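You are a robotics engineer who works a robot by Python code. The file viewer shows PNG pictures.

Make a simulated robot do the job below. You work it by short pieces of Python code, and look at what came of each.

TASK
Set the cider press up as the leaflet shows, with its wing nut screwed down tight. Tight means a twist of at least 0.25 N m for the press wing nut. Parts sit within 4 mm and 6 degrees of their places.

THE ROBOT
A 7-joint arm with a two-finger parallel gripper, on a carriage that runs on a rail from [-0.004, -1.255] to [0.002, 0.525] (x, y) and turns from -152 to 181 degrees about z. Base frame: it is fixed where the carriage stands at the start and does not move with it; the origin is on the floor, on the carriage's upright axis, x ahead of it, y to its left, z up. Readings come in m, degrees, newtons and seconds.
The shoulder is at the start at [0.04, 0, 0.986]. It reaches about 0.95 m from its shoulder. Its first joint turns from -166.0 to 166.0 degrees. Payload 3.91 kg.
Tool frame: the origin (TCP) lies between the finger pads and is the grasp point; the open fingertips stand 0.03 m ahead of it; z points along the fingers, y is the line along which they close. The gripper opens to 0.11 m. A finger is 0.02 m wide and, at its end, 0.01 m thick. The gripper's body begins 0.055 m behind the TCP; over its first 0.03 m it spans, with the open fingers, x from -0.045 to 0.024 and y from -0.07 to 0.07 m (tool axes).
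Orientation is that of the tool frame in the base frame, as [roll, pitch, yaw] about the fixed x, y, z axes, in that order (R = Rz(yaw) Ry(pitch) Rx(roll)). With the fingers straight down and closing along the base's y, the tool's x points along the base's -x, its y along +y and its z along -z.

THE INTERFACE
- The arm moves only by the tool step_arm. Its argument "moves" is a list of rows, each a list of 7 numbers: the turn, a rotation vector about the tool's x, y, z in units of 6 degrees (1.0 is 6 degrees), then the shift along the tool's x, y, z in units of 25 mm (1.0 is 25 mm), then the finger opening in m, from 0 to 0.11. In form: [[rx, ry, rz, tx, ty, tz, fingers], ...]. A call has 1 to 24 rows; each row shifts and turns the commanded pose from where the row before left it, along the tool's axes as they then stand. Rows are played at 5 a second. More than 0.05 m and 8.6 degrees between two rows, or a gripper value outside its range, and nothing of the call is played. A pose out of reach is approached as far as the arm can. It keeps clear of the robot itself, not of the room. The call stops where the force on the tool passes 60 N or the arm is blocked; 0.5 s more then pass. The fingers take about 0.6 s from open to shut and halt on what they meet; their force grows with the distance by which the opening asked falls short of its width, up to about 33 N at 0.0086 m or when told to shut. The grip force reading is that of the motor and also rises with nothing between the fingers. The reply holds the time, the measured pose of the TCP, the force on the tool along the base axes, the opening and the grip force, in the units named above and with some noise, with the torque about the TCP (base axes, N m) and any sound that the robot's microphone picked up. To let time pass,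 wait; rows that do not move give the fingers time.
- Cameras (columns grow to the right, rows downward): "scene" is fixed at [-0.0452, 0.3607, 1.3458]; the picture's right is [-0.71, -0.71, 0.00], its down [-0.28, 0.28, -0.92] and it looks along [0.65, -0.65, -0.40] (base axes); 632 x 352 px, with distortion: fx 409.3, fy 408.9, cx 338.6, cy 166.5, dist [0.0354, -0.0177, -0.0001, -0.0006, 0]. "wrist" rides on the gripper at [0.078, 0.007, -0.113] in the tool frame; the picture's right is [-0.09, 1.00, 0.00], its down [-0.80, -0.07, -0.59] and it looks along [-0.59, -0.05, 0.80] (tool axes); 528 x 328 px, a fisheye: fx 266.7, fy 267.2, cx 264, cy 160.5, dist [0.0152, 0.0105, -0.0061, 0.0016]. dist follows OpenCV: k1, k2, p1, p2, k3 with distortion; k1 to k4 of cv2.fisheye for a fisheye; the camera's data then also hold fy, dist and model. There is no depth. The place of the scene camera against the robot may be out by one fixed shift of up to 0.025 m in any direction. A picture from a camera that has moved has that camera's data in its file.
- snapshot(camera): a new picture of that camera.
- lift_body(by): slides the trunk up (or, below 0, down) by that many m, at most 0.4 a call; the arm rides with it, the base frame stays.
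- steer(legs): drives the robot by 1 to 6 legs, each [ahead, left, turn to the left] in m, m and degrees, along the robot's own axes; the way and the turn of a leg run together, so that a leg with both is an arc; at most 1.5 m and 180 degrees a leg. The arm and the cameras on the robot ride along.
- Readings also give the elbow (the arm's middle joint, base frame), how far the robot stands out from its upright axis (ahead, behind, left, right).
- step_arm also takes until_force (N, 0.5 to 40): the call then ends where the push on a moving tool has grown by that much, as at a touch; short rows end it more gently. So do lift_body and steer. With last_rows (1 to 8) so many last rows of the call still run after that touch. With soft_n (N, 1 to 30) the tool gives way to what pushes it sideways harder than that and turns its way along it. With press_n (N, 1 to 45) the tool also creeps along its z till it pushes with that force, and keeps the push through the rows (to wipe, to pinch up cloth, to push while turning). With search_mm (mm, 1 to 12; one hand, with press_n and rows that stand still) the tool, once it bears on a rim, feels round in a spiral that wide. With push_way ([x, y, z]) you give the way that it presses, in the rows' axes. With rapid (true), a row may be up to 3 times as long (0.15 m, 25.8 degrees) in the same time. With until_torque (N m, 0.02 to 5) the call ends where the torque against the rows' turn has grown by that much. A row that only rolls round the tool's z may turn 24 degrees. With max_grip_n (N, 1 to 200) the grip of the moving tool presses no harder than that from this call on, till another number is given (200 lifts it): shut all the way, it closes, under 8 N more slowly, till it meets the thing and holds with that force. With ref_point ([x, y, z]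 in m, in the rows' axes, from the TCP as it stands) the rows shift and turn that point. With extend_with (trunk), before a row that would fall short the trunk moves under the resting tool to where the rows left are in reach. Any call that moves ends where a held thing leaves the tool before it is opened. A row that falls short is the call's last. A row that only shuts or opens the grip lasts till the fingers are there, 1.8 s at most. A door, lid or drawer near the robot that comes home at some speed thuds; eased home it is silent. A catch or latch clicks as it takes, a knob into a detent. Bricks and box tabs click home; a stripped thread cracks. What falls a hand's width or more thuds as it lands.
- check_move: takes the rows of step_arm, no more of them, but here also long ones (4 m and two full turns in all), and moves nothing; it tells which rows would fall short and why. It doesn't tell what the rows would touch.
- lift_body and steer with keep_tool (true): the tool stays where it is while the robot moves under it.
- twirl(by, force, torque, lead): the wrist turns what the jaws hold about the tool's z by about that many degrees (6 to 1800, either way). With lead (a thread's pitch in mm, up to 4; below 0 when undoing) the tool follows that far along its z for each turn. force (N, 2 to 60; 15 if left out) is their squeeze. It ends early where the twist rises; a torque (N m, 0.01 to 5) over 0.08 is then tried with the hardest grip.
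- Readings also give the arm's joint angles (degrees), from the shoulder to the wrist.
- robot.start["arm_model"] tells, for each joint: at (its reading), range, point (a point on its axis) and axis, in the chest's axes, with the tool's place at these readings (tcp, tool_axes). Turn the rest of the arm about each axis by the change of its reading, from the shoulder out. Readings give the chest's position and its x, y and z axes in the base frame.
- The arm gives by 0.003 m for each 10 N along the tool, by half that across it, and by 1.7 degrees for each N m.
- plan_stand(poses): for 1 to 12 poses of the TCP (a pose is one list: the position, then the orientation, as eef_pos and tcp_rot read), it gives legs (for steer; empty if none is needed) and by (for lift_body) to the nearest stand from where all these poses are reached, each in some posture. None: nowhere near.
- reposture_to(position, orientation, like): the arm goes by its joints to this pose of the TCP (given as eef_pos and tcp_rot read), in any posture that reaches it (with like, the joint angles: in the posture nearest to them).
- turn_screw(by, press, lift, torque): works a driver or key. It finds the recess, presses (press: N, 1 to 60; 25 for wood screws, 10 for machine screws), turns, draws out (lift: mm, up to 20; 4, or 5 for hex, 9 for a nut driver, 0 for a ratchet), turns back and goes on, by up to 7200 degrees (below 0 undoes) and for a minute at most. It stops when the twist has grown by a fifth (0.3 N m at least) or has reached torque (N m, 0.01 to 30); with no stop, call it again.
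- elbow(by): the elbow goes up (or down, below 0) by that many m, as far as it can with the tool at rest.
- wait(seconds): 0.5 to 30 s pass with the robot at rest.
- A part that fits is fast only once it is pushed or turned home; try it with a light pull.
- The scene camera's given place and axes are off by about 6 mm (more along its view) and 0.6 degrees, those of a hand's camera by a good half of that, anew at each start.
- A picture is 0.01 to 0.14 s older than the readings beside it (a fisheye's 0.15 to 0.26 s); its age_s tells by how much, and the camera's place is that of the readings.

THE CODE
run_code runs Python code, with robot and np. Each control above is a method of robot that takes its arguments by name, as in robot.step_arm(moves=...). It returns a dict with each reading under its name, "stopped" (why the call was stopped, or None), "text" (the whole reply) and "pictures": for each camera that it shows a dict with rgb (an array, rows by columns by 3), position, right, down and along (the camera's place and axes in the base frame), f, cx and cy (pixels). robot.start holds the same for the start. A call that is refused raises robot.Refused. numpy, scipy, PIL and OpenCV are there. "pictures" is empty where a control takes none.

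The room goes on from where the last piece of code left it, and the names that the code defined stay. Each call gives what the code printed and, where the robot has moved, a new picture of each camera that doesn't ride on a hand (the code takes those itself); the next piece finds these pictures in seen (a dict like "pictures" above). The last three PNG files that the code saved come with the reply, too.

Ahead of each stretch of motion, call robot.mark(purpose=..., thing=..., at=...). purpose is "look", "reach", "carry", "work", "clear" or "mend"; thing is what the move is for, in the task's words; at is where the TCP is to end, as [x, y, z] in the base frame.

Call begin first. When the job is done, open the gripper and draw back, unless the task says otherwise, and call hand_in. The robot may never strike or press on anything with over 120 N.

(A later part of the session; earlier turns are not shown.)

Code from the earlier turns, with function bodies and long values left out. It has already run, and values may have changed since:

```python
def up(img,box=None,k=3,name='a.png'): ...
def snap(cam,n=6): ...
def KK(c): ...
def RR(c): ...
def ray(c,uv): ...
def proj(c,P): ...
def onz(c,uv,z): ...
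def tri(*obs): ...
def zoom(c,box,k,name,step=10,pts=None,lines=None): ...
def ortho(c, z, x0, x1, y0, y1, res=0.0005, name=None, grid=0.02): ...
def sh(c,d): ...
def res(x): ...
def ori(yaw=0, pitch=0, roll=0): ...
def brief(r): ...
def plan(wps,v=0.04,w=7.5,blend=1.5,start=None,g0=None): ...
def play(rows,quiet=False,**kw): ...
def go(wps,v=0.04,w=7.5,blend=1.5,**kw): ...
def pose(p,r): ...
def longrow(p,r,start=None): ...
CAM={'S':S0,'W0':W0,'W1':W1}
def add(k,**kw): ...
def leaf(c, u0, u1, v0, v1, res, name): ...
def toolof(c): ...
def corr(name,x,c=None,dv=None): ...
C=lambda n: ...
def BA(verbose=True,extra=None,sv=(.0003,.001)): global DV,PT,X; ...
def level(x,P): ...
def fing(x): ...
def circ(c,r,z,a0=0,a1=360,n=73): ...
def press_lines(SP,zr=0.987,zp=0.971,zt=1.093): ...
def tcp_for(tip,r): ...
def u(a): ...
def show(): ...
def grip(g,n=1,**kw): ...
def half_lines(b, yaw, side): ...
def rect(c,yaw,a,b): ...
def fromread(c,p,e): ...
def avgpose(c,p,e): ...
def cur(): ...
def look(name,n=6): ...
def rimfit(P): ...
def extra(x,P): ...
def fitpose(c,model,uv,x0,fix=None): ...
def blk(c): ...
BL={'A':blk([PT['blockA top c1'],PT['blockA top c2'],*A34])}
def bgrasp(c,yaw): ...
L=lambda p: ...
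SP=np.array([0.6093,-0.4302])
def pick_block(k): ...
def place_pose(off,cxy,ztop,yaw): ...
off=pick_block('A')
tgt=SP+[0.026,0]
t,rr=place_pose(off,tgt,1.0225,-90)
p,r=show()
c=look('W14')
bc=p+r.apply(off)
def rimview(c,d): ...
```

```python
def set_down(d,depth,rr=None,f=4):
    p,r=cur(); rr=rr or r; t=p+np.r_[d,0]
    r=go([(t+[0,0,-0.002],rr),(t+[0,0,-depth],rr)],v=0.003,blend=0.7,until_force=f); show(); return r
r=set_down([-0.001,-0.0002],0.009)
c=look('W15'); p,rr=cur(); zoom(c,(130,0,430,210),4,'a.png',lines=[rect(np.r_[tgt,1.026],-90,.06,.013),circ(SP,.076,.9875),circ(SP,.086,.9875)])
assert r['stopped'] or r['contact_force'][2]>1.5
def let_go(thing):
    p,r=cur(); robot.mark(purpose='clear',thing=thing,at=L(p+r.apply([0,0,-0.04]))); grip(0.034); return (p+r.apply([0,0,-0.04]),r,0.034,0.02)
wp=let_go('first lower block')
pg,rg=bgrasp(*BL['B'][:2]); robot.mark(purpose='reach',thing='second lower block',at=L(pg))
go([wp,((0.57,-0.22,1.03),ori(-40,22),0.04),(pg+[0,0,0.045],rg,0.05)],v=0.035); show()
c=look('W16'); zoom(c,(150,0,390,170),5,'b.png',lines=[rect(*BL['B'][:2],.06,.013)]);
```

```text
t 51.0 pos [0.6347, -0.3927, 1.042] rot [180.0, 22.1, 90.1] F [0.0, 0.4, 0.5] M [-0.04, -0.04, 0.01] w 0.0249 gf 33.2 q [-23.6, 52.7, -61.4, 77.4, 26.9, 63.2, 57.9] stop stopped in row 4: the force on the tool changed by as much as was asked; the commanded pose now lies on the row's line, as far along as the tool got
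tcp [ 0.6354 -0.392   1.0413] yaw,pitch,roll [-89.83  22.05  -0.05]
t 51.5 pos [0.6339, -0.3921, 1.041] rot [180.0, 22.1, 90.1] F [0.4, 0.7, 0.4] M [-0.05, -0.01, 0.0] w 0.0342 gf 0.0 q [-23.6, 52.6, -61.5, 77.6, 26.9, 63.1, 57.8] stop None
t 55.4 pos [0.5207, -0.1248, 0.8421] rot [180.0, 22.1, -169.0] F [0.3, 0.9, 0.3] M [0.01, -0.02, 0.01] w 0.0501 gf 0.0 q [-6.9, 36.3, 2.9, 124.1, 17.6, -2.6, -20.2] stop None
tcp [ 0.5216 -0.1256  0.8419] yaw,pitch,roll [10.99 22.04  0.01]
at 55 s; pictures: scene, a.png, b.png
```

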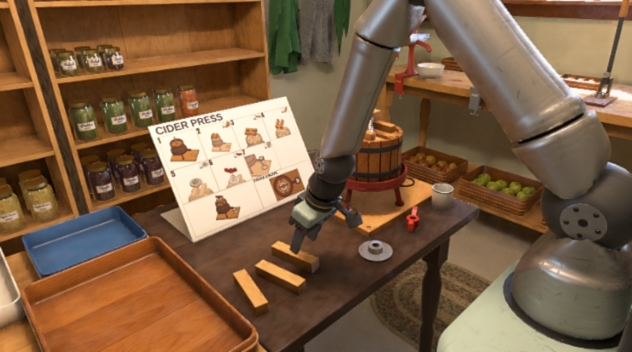

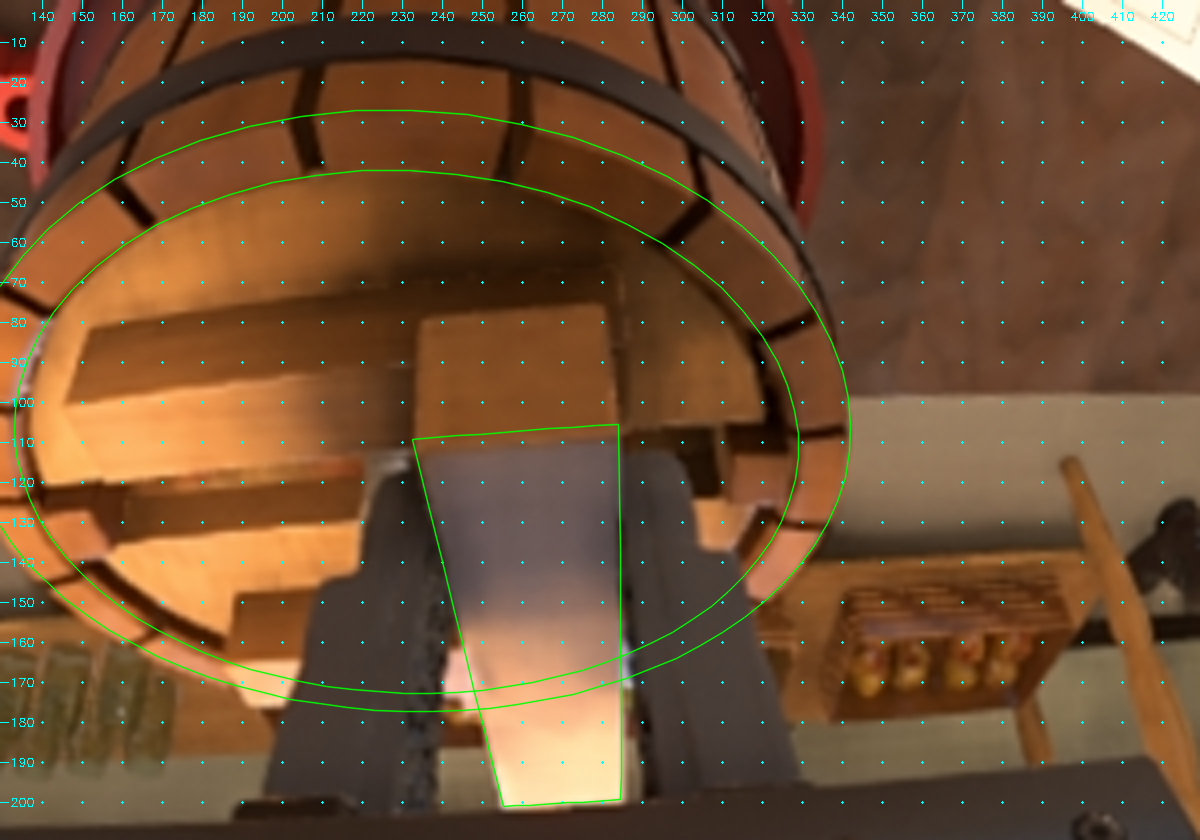

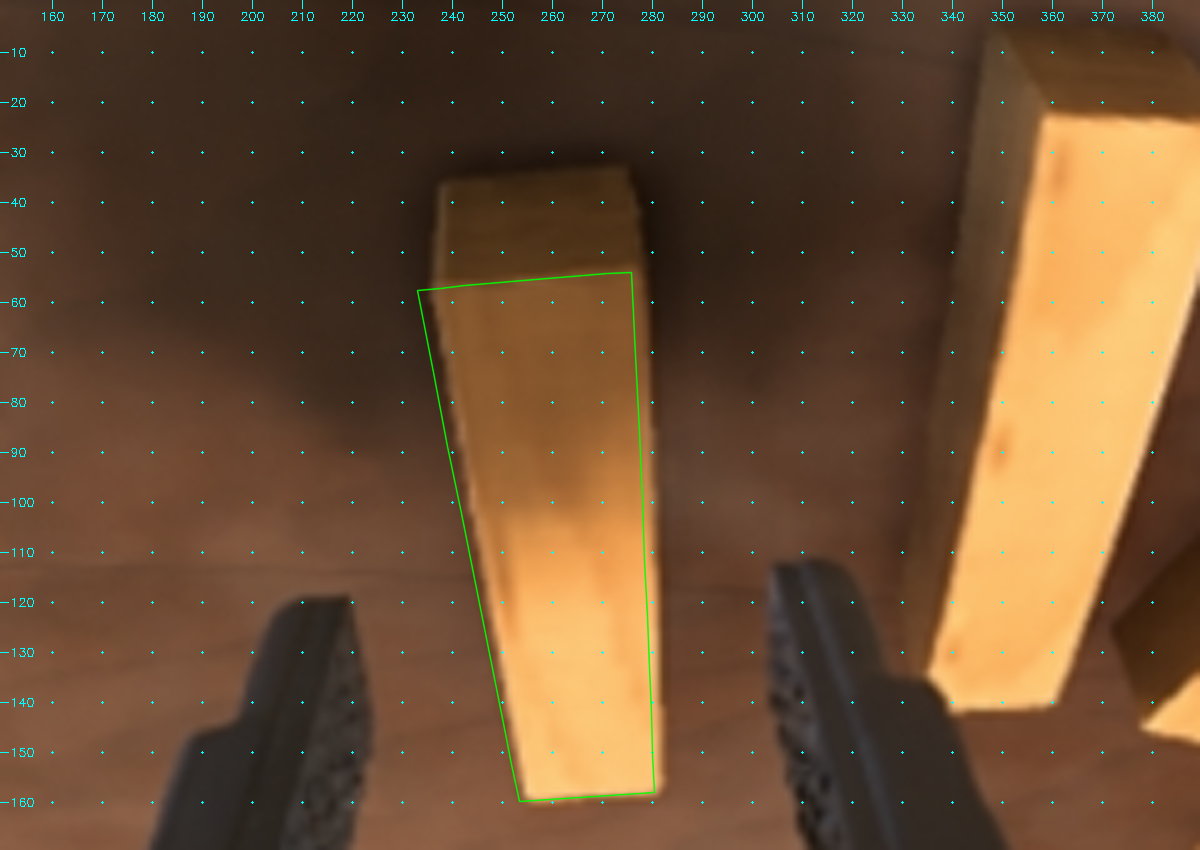

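```python
BL['B']=(BL['B'][0]+0.0014*u(101),11.0,0.12)
off=pick_block('B'); tgt=SP+[-0.026,0]; t,rr=place_pose(off,tgt,1.0265,-90)
robot.mark(purpose='carry',thing='second lower block',at=L(t))
p,r=cur()
go([(p+[0,0,0.045],r,0,0.025),((0.555,-0.19,1.03),ori(-50,22)),((t[0]-0.002,-0.295,1.058),rr),(t+[0,0,0.007],rr,0,0.025)],v=0.038); p,r=show()
c=look('W17'); bc=p+r.apply(off); print(bc,tgt)
zoom(c,(150,0,450,210),5,'a.png',lines=[rect(bc,-90,.06,.013),rect(np.r_[SP+[.026,0],1.027],-90,.06,.013),circ(SP,.076,.9875),circ(SP,.086,.9875)]); 
```

```text
t 57.3 pos [0.5207, -0.126, 0.7996] rot [-179.8, 21.7, -168.9] F [-0.1, -0.3, -0.5] M [0.02, -0.01, -0.01] w 0.025 gf 33.2 q [-5.3, 42.9, 4.7, 122.9, 16.6, -7.7, -19.9] stop None
tcp [ 0.5205 -0.1269  0.799 ] yaw,pitch,roll [11.08 21.71 -0.21]
in hand [-0.0302  0.0009  0.028 ]
t 62.0 pos [0.5822, -0.3929, 1.0469] rot [179.8, 22.0, 89.9] F [0.0, -0.4, -0.5] M [0.03, -0.02, 0.01] w 0.025 gf 33.1 q [-30.7, 49.1, -68.2, 90.1, 29.2, 58.9, 52.4] stop None
tcp [ 0.5829 -0.3929  1.0466] yaw,pitch,roll [-90.14  21.92   0.2 ]
[ 0.5829 -0.4315  1.0319] [ 0.5833 -0.4302]
at 62 s; pictures: scene, a.png
```

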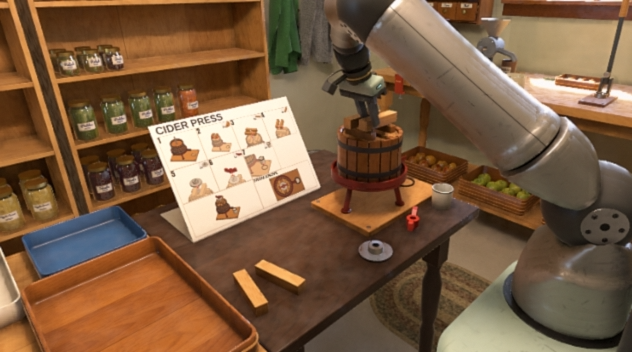

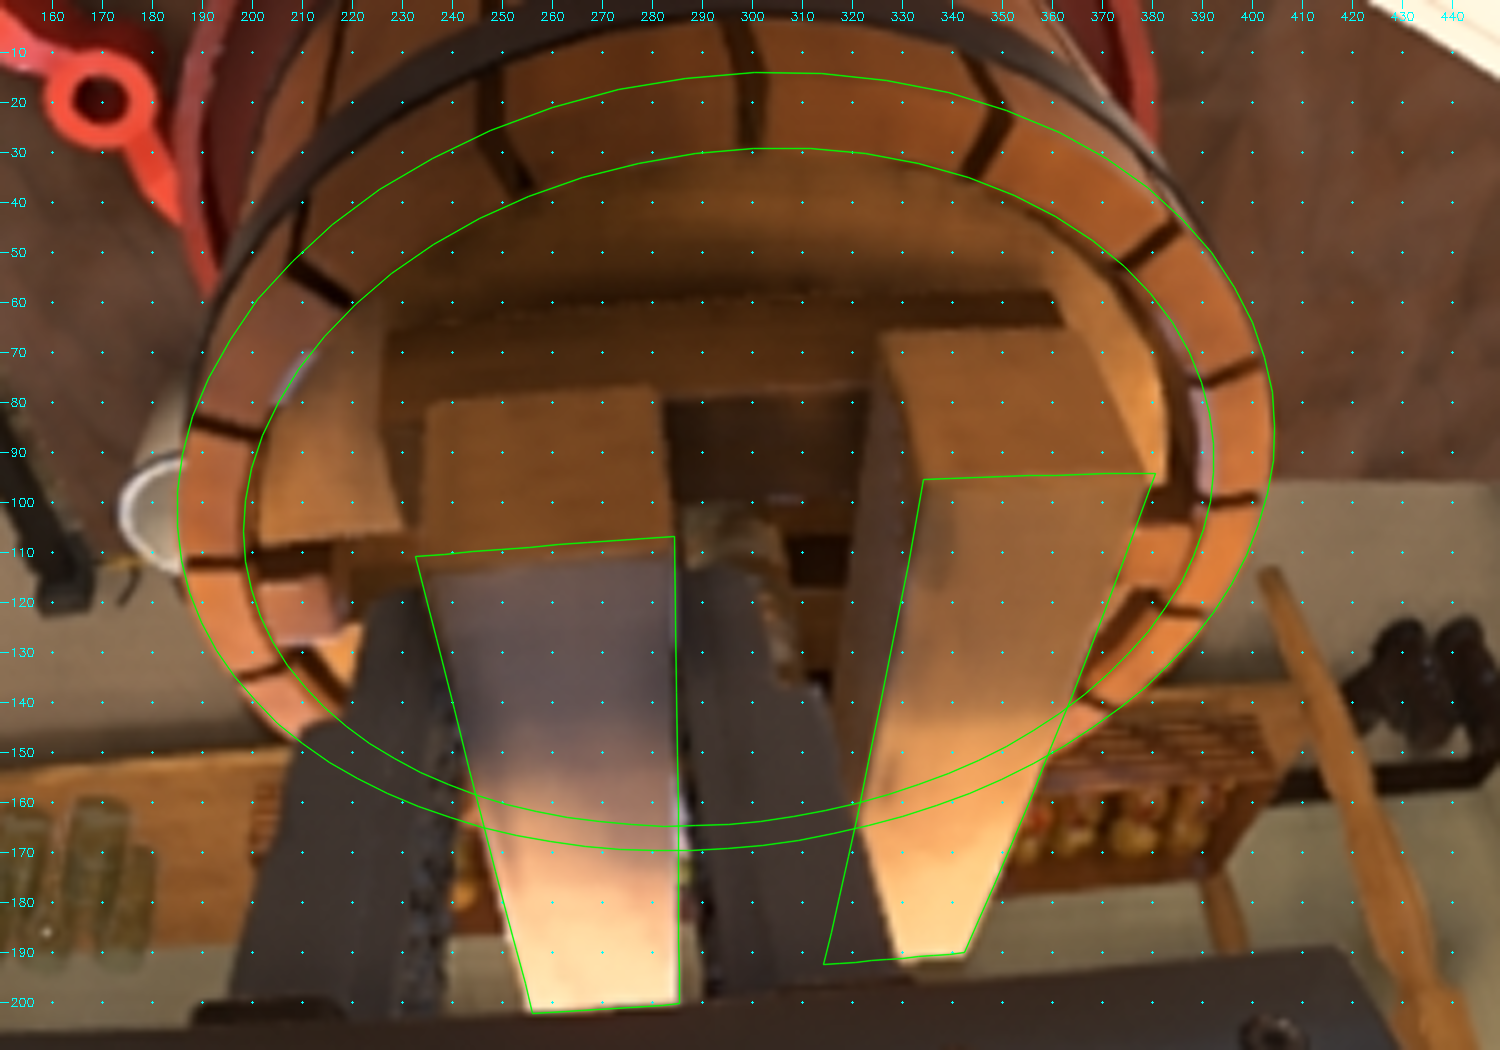

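```python
r=set_down([0.0002,0.0015],0.008)
assert r['stopped'] or r['contact_force'][2]>1.5
wp=let_go('second lower block')
pg,rg=bgrasp(*BL['C'][:2]); robot.mark(purpose='reach',thing='first upper block',at=L(pg))
go([wp,((0.54,-0.2,1.03),ori(-42,22),0.04),(pg+[0,0,0.045],rg,0.05)],v=0.035); show()
c=look('W18'); zoom(c,(150,0,470,170),4,'b.png',lines=[rect(*BL[k][:2],.06,.013) for k in 'CD']);
```

```text
t 63.5 pos [0.5851, -0.3902, 1.0423] rot [179.8, 22.0, 89.9] F [0.3, -0.8, 0.2] M [0.02, -0.01, 0.01] w 0.025 gf 33.4 q [-30.8, 49.5, -67.8, 90.4, 29.5, 58.4, 52.6] stop stopped in row 4: the force on the tool changed by as much as was asked; the commanded pose now lies on the row's line, as far along as the tool got
tcp [ 0.5846 -0.3902  1.0416] yaw,pitch,roll [-90.14  21.94   0.22]
t 64.0 pos [0.585, -0.3902, 1.0423] rot [179.8, 22.0, 89.9] F [-0.6, -0.2, 0.6] M [0.0, 0.0, 0.0] w 0.034 gf 0.1 q [-30.8, 49.5, -67.8, 90.4, 29.5, 58.4, 52.6] stop None
t 67.9 pos [0.484, -0.0598, 0.8438] rot [179.9, 21.9, -168.8] F [-0.4, 0.3, 0.3] M [0.0, 0.01, 0.01] w 0.0499 gf 0.0 q [-22.2, 35.1, -2.7, 127.5, 20.5, -4.6, -11.8] stop None
tcp [ 0.4849 -0.0595  0.8425] yaw,pitch,roll [11.21 21.88  0.16]
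at 68 s; pictures: scene, b.png
```

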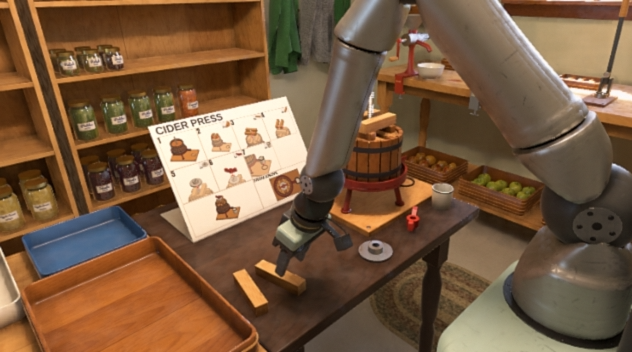

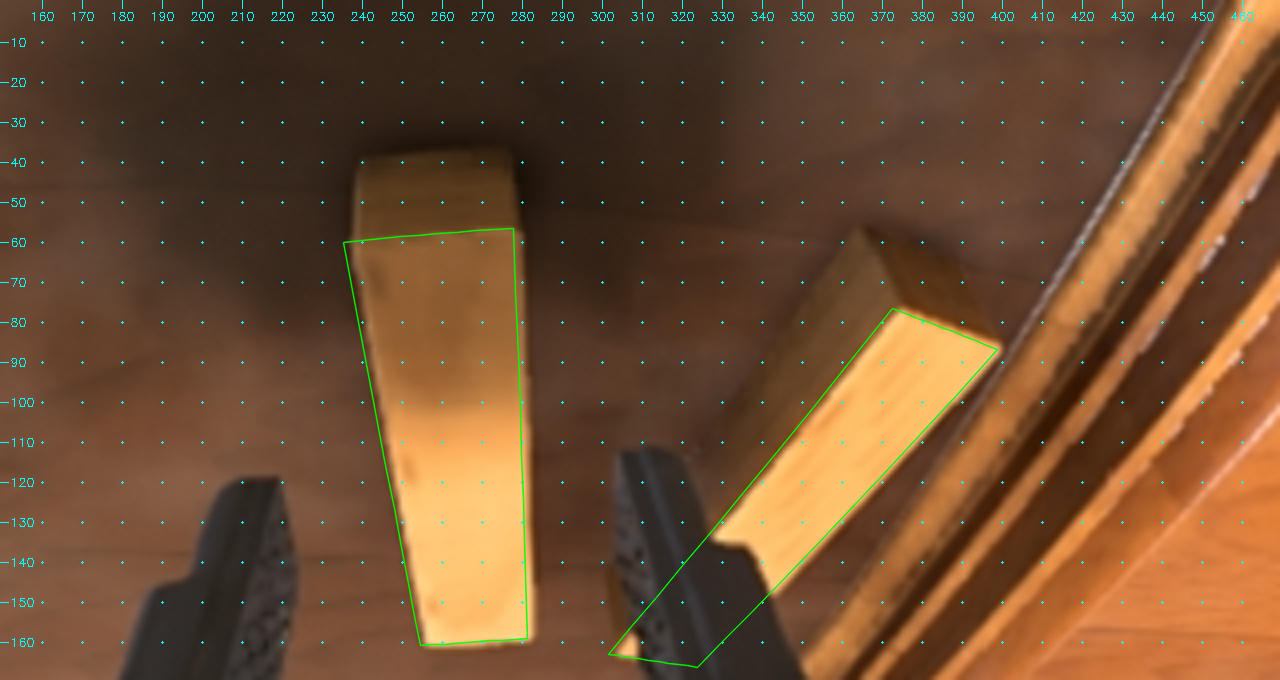

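```python
BL['C']=(BL['C'][0]+0.0012*u(101),11.2,0.12)
off=pick_block('C'); tgt=SP+[0,-0.026]; t,rr=place_pose(off,tgt,1.052,0)
robot.mark(purpose='carry',thing='first upper block',at=L(t))
p,r=cur()
go([(p+[0,0,0.045],r,0,0.025),((0.465,-0.29,1.088),ori(3,22)),((0.478,t[1]-0.002,1.088),rr,0,0.032),(t+[0,0,0.008],rr,0,0.025)],v=0.038); p,r=show()
c=look('W19'); bc=p+r.apply(off); print(bc,tgt)
LOW=[rect(np.r_[SP+[s*.026,0],1.027],-90,.06,.013) for s in (1,-1)]; RIM=[circ(SP,.076,.9875),circ(SP,.086,.9875)]
zoom(c,(150,0,450,210),5,'a.png',lines=[rect(bc,0,.06,.013)]+LOW+RIM); ortho(c,1.027,0.51,0.71,-0.53,-0.33,0.0002,'b.png');
```

```text
t 69.7 pos [0.487, -0.0579, 0.798] rot [179.9, 21.9, -168.8] F [-0.1, 0.1, 0.2] M [0.0, -0.02, -0.03] w 0.0249 gf 33.3 q [-19.5, 42.2, 0.4, 125.6, 19.2, -10.0, -11.2] stop None
tcp [ 0.4881 -0.0587  0.7982] yaw,pitch,roll [11.12 21.89  0.07]
in hand [-0.0283  0.0007  0.0265]
t 74.6 pos [0.572, -0.4554, 1.0719] rot [-179.9, 22.0, -179.8] F [-0.7, -0.1, -0.3] M [0.01, 0.01, 0.01] w 0.0249 gf 33.0 q [11.6, 25.2, -22.1, 95.9, 29.3, 44.6, -48.8] stop None
tcp [ 0.5726 -0.4562  1.072 ] yaw,pitch,roll [ 0.12 21.98 -0.06]
[ 0.6087 -0.4561  1.058 ] [ 0.6093 -0.4562]
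at 75 s; pictures: scene, a.png, b.png
```

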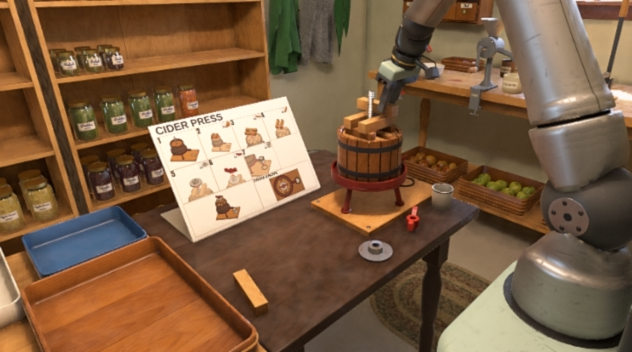

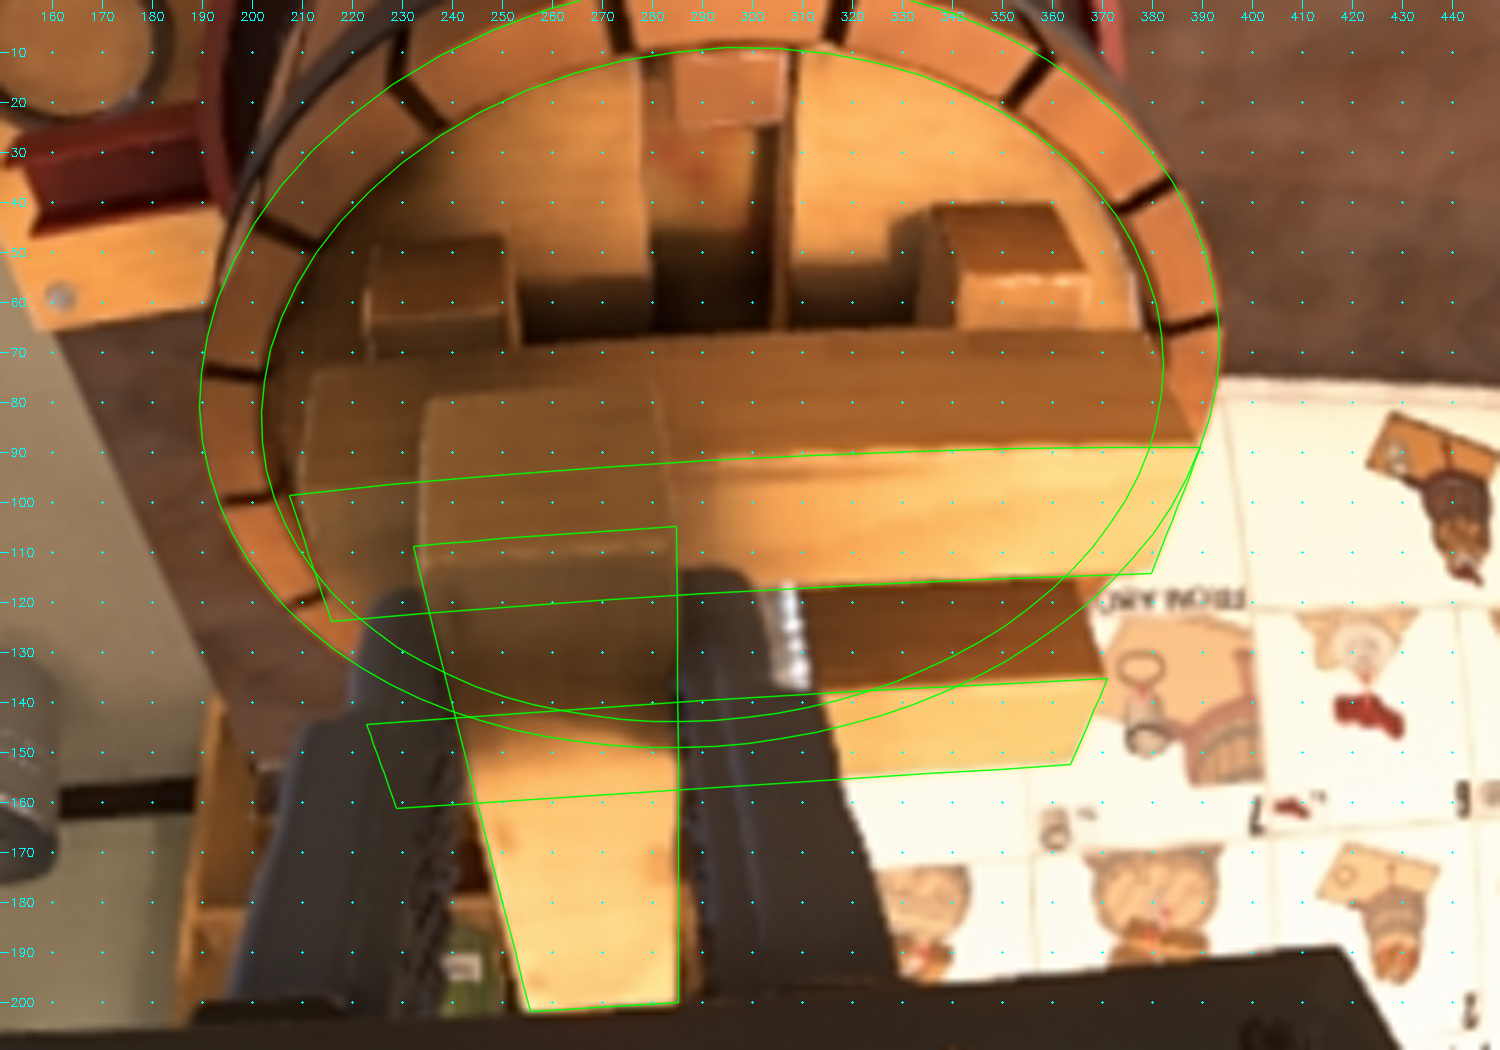

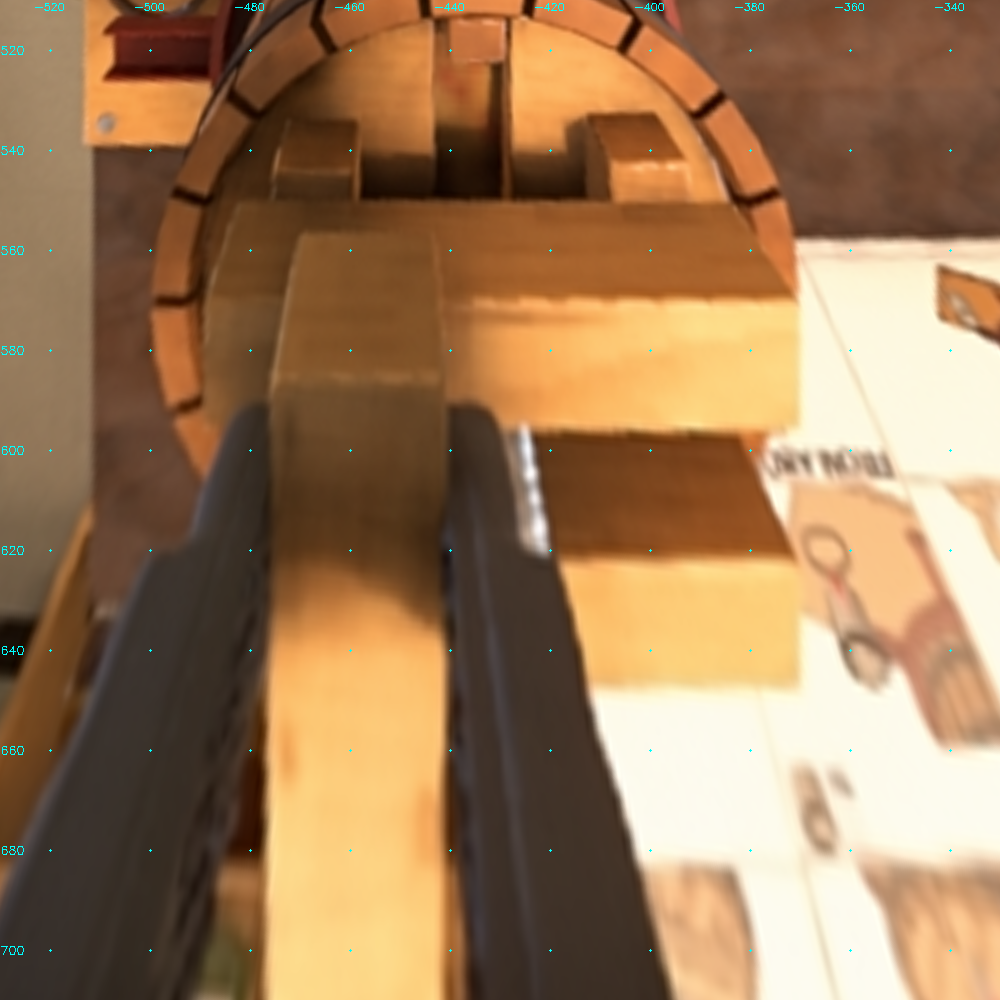

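```python
tr=tri((C('S'),(155,237)),(C('W1'),(412,120)),(C('W4'),(455,184))); print('tray corner',tr); assert tr[0][2]<0.825
r=set_down([0,0],0.009)
assert r['stopped'] or r['contact_force'][2]>1.5
wp=let_go('first upper block')
BL['D']=(BL['D'][0]+0.0008*u(79),BL['D'][1],0.12)
pg,rg=bgrasp(*BL['D'][:2]); robot.mark(purpose='reach',thing='second upper block',at=L(pg))
go([wp,((0.505,-0.33,1.11),ori(-3,22),0.04),((0.495,-0.06,0.95),rg,0.045),(pg+[0,0,0.045],rg,0.05)],v=0.035); show()
c=look('W20'); zoom(c,(150,0,470,170),4,'b.png',lines=[rect(*BL[k][:2],.06,.013) for k in 'D']);
```

```text
tray corner (array([0.8068, 0.0892, 0.8075]), [0.0021, 0.001, 0.0012])
t 76.1 pos [0.5712, -0.4562, 1.066] rot [-179.9, 22.0, -179.8] F [-0.7, 0.5, 0.5] M [0.0, 0.02, 0.0] w 0.0249 gf 32.8 q [11.8, 25.6, -21.8, 96.5, 29.7, 43.7, -49.3] stop stopped in row 4: the force on the tool changed by as much as was asked; the commanded pose now lies on the row's line, as far along as the tool got
tcp [ 0.5715 -0.4563  1.0656] yaw,pitch,roll [ 0.14 21.91 -0.11]
t 76.7 pos [0.5726, -0.4559, 1.0682] rot [-179.9, 22.0, -179.8] F [0.2, 0.7, 0.6] M [-0.04, 0.01, 0.0] w 0.0341 gf 0.1 q [11.9, 25.7, -21.7, 96.3, 29.7, 43.8, -49.3] stop None
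t 81.2 pos [0.4939, 0.0273, 0.842] rot [-179.6, 22.1, 168.5] F [0.2, 0.0, 0.4] M [0.02, -0.01, 0.02] w 0.05 gf 0.0 q [-53.5, 42.4, -24.2, 115.8, -2.5, 9.6, 51.0] stop None
tcp [0.4953 0.0274 0.8421] yaw,pitch,roll [-11.51  22.    -0.34]
at 81 s; pictures: scene, b.png
```

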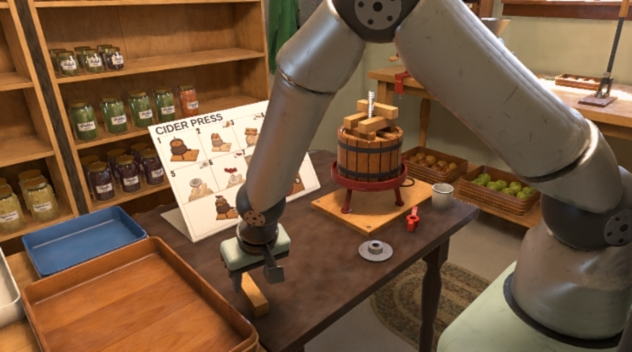

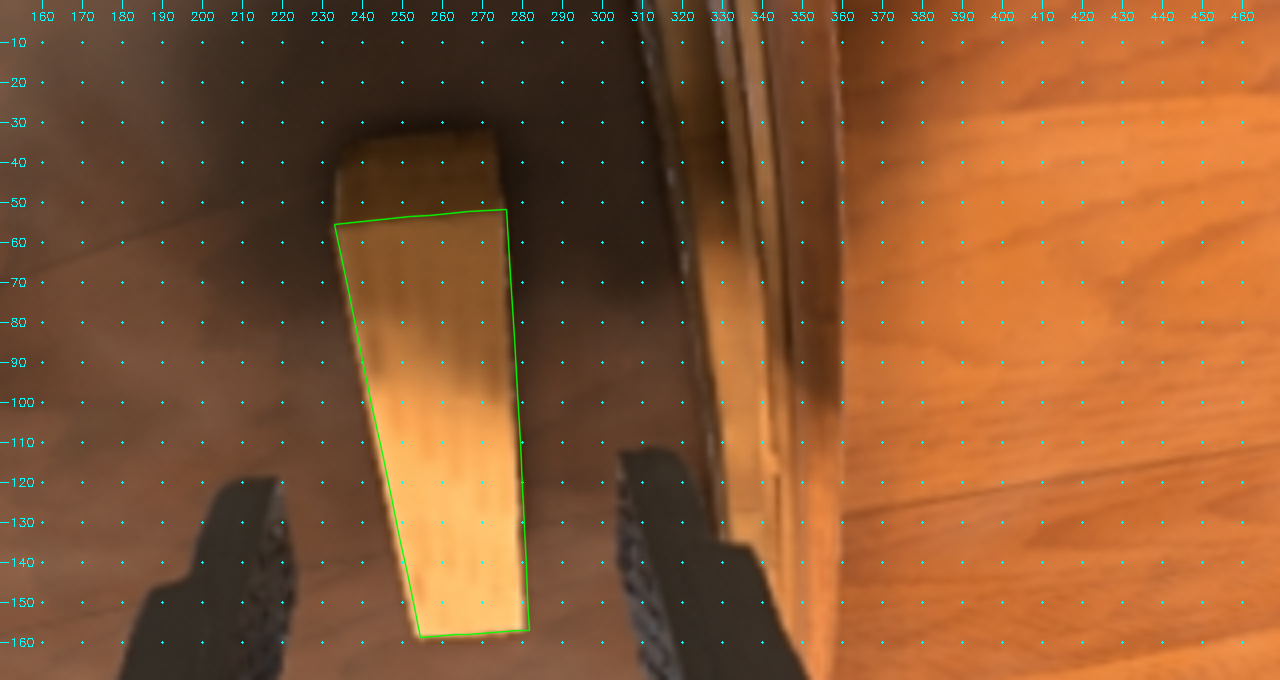

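```python
BL['D']=(BL['D'][0]-0.0006*u(79),-11.4,0.12)
off=pick_block('D'); tgt=SP+[0,0.026]; t,rr=place_pose(off,tgt,1.053,0)
robot.mark(purpose='carry',thing='second upper block',at=L(t))
p,r=cur()
go([(p+[0,0,0.045],r,0,0.025),((0.555,-0.29,1.088),ori(-2,22)),((t[0],t[1]+0.015,1.086),rr,0,0.03),(t+[0,0,0.008],rr,0,0.015)],v=0.038); p,r=show()
c=look('W21'); bc=p+r.apply(off); print(bc,tgt)
UP=[rect(np.r_[SP+[0,s*.026],1.053],0,.06,.013) for s in (-1,1)]
zoom(c,(80,0,380,210),5,'a.png',lines=[rect(bc,0,.06,.013)]+LOW[1:]+RIM+UP[:1]); ortho(c,1.053,0.51,0.71,-0.53,-0.33,0.0002,'b.png');
```

```text
t 83.1 pos [0.4933, 0.026, 0.796] rot [179.6, 21.8, 168.8] F [-0.2, 0.5, 0.5] M [0.01, -0.01, -0.02] w 0.025 gf 33.1 q [-51.3, 48.3, -21.7, 115.3, -1.6, 3.6, 51.0] stop None
tcp [0.4935 0.0249 0.7953] yaw,pitch,roll [-11.19  21.72   0.44]
in hand [-0.0303  0.0008  0.0242]
t 87.3 pos [0.5679, -0.4032, 1.0752] rot [-179.9, 22.1, -179.9] F [-0.7, -0.3, 0.1] M [-0.01, 0.0, -0.04] w 0.025 gf 33.4 q [20.5, 20.0, -3.3, 101.5, 15.6, 39.0, -34.2] stop None
tcp [ 0.5687 -0.4037  1.0753] yaw,pitch,roll [ 0.12 22.1  -0.13]
[ 0.6059 -0.4037  1.0643] [ 0.6093 -0.4042]
at 87 s; pictures: scene, a.png, b.png
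```

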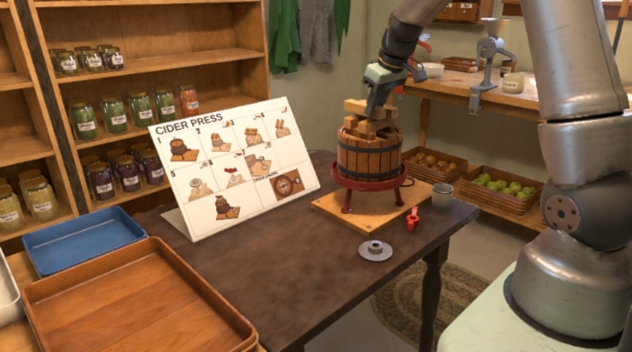

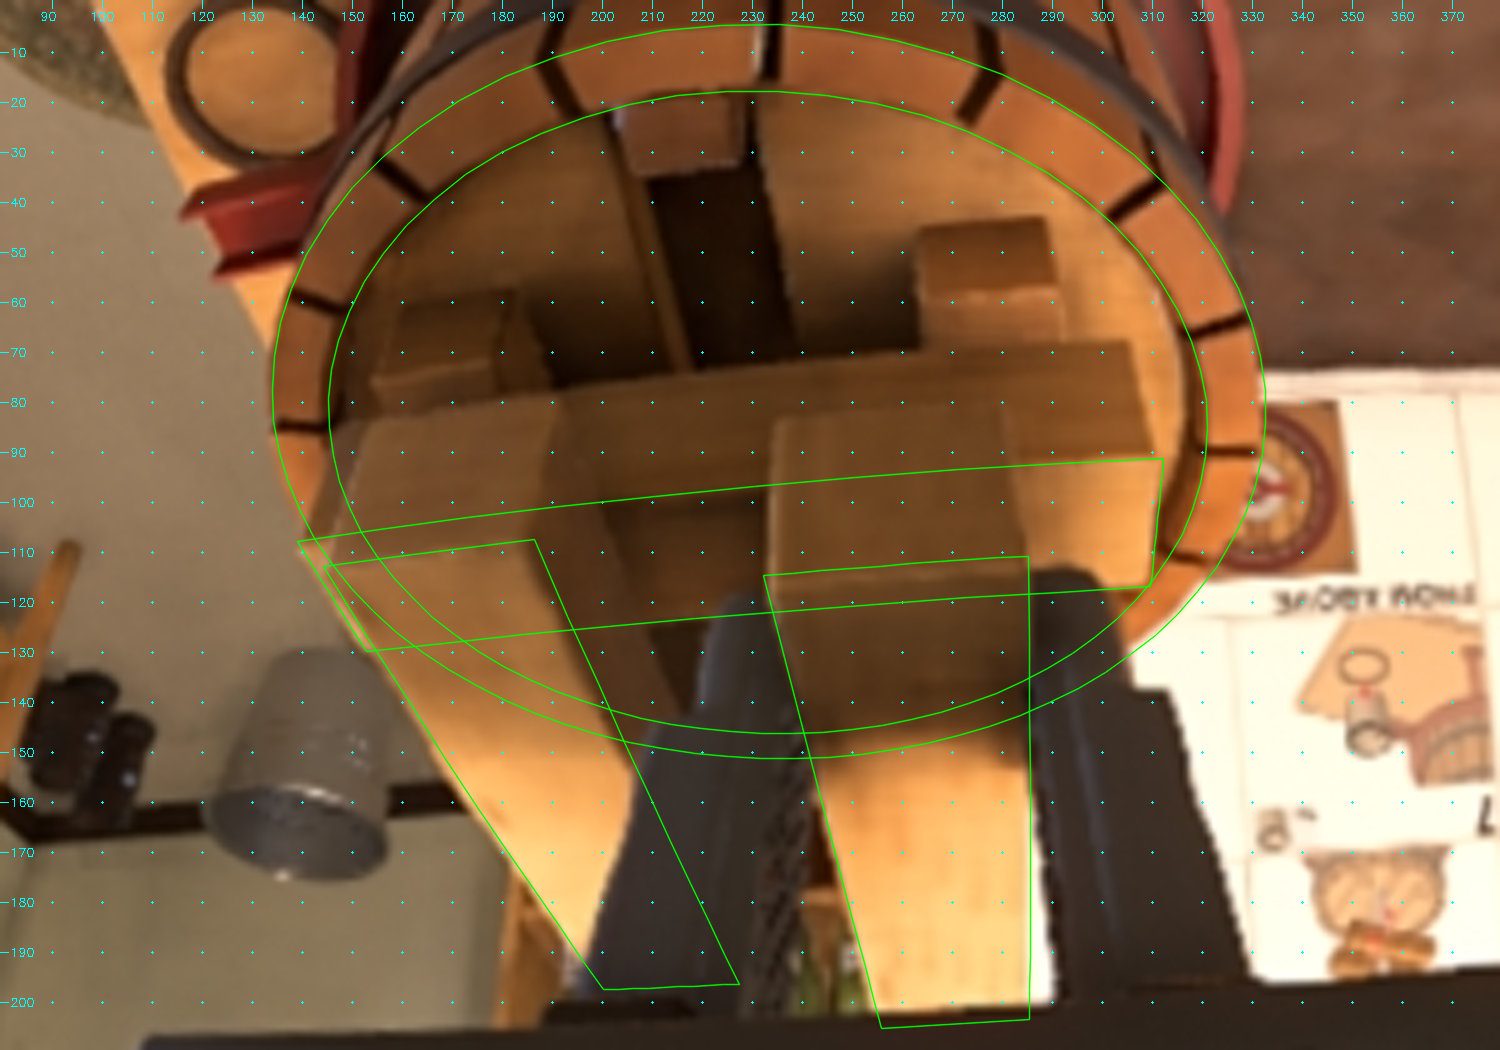

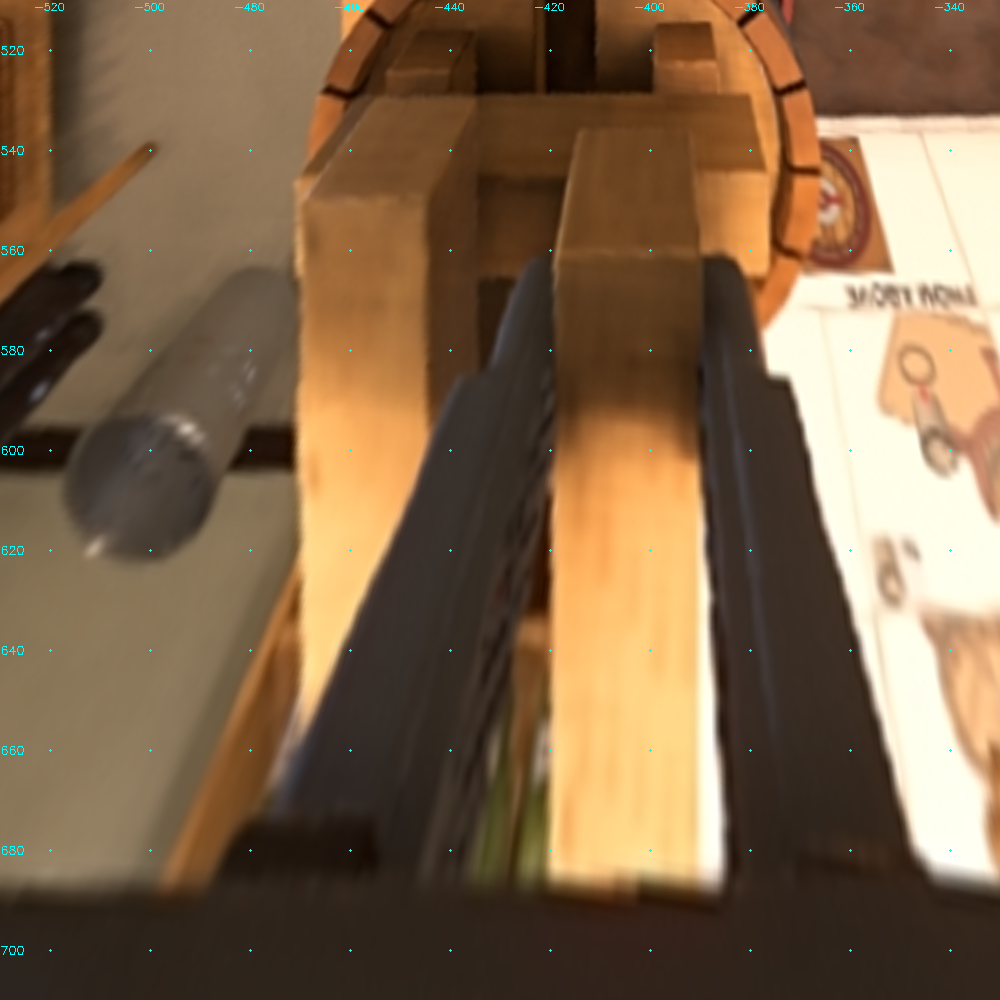

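```python
BM=[(-.06,-.013,0),(-.06,.013,0),(-.06,-.013,-.026),(-.06,.013,-.026)]
xd=fitpose(C('W21'),BM,[(233.2,117.3),(284.7,113.5),(234.6,83),(280.6,79)],np.r_[bc,0],{3:(0,.1)})
xr=rimview(C('W21'),{170:(232.6,11),190:(191.8,17.3),210:(159.7,35.7),230:(142.3,60),250:(139.5,85),150:(275.3,18.6),130:(306.5,39.6),110:(322.8,65),90:(324.7,89.8),70:(316.5,111.7)}); print(xd[:2]-xr[:2])
print(tri((C('W13'),(151.5,82)),(C('S'),(375,244.5)),(C('W0'),(317.3,88.5))))
print('nut',tri((C('W13'),(4,106)),(C('S'),(412.5,217.3)),(C('W0'),(242.5,98)),(C('W17'),(169.5,19.3))))
ortho(C('W13'),0.782,0.39,0.51,-0.335,-0.215,0.00015,'a.png',grid=.01); zoom(C('S'),(350,200,430,270),14,'b.png'); zoom(C('W13'),(0,10,220,130),6,'c.png');
```

```text
fit [ 0.6096 -0.404   1.0629  0.0148] res px [-0.2  0.  -0.2  0.1  0.3 -0.3  0.1  0.1  0. ]
fit [ 0.6094 -0.4311  0.987   0.3903] res px [ 0.5 -0.  -0.3 -0.2  0.1 -0.3  0.2 -0.2 -0.5 -0.3 -0.8  1.  -0.6  0.2 -0.2  0.1  0.8  0.1  0.9 -0.3]
[0.0003 0.0271]
(array([ 0.4483, -0.2756,  0.7809]), [0.0004, 0.0006, 0.0009])
nut (array([ 0.458 , -0.4372,  0.7822]), [0.0003, 0.0006, 0.0006, 0.0005])
at 87 s; pictures: a.png, b.png, c.png
```

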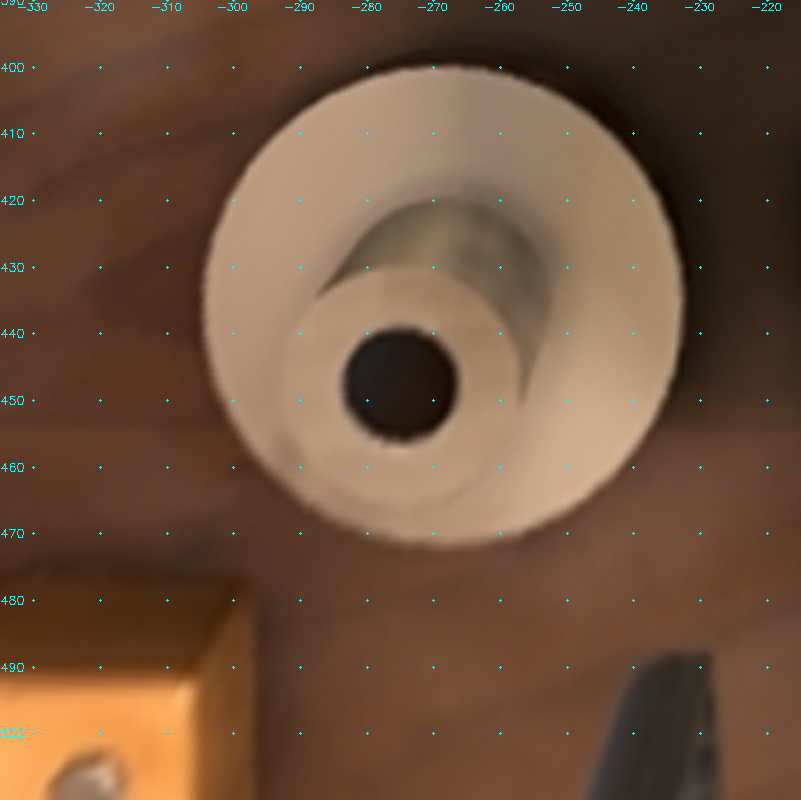

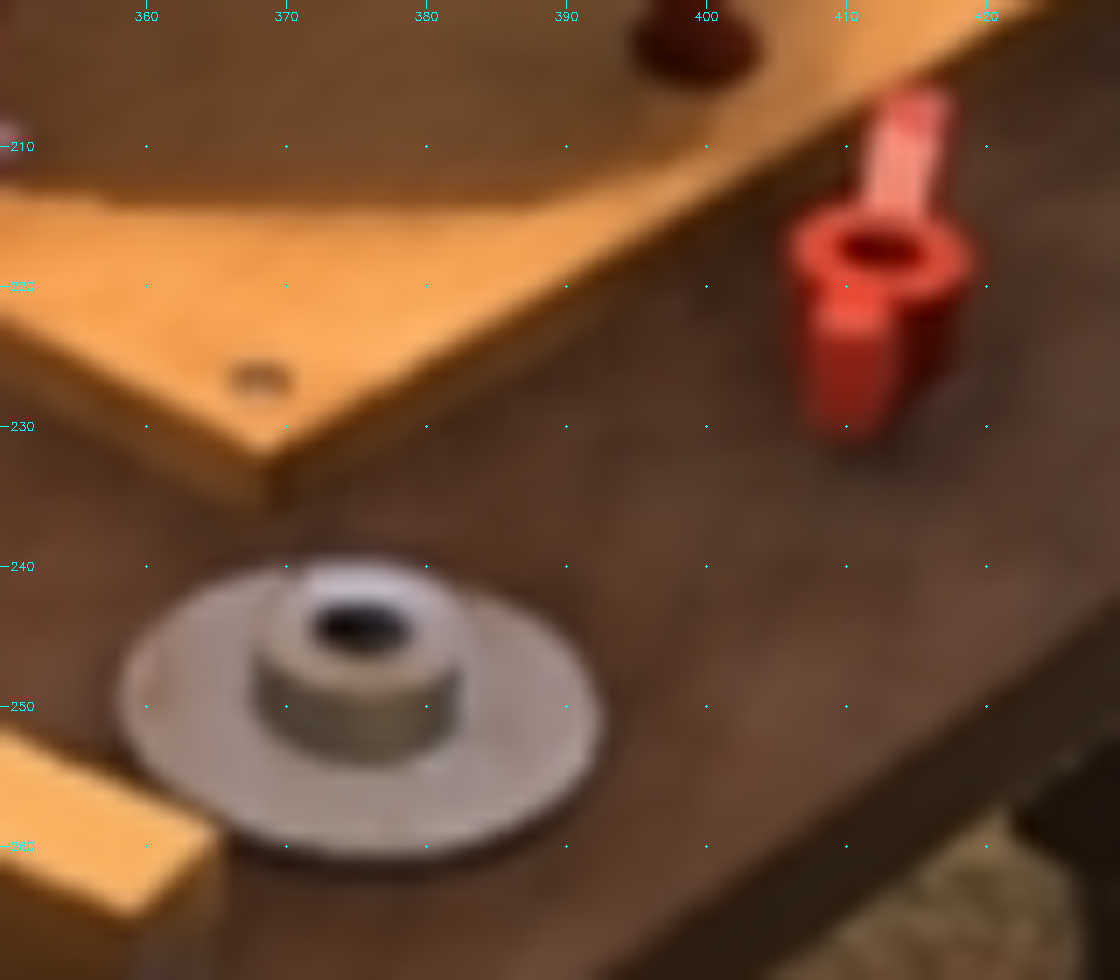

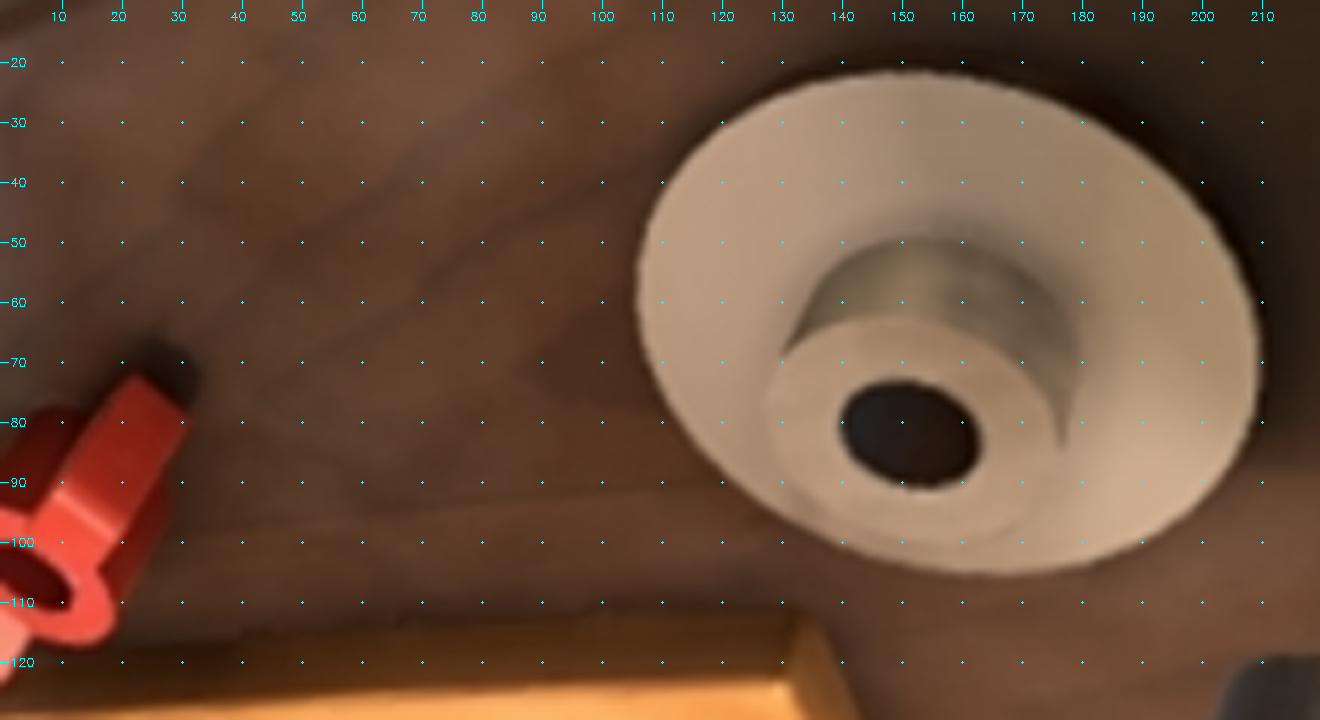

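```python
r=set_down([0.0007,-0.0007],0.013)
assert r['stopped'] or r['contact_force'][2]>1.5
wp=let_go('second upper block')
WA=np.array([0.4483,-0.2754,0.781])
robot.mark(purpose='reach',thing='pressure plate',at=L([WA[0],WA[1],0.799]))
go([wp,((0.475,-0.31,1.08),ori(0,12),0.05),((WA[0],WA[1],0.845),ori(),0.06)],v=0.035); show()
c=look('W22'); zoom(c,(60,0,380,200),4,'a.png',lines=[circ(WA,.018,.781),circ(WA,.009,.781),circ(WA,.04,.766)]); ortho(c,0.781,0.39,0.52,-0.50,-0.22,0.0002,'b.png',grid=.01);
```

```text
t 88.7 pos [0.5693, -0.4023, 1.0628] rot [-179.8, 22.3, -179.9] F [-0.7, -0.4, 2.6] M [0.02, 0.04, 0.02] w 0.025 gf 32.7 q [20.8, 20.9, -3.0, 102.2, 16.1, 37.4, -34.9] stop None
tcp [ 0.5698 -0.4031  1.063 ] yaw,pitch,roll [ 0.08 22.25 -0.18]
t 89.3 pos [0.5682, -0.4016, 1.0627] rot [-179.9, 22.3, -179.9] F [0.2, 0.1, 0.0] M [0.0, -0.04, 0.03] w 0.0339 gf 0.1 q [20.9, 20.9, -2.9, 102.3, 16.2, 37.3, -35.0] stop None
t 92.6 pos [0.448, -0.2758, 0.8445] rot [180.0, 0.2, 180.0] F [-0.4, -0.5, 0.2] M [-0.01, -0.02, -0.02] w 0.0599 gf 0.0 q [6.4, 34.3, -3.7, 124.0, 5.6, 21.8, -14.8] stop None
tcp [ 0.4477 -0.2765  0.844 ] yaw,pitch,roll [-0.04  0.13  0.03]
at 93 s; pictures: scene, a.png, b.png
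```

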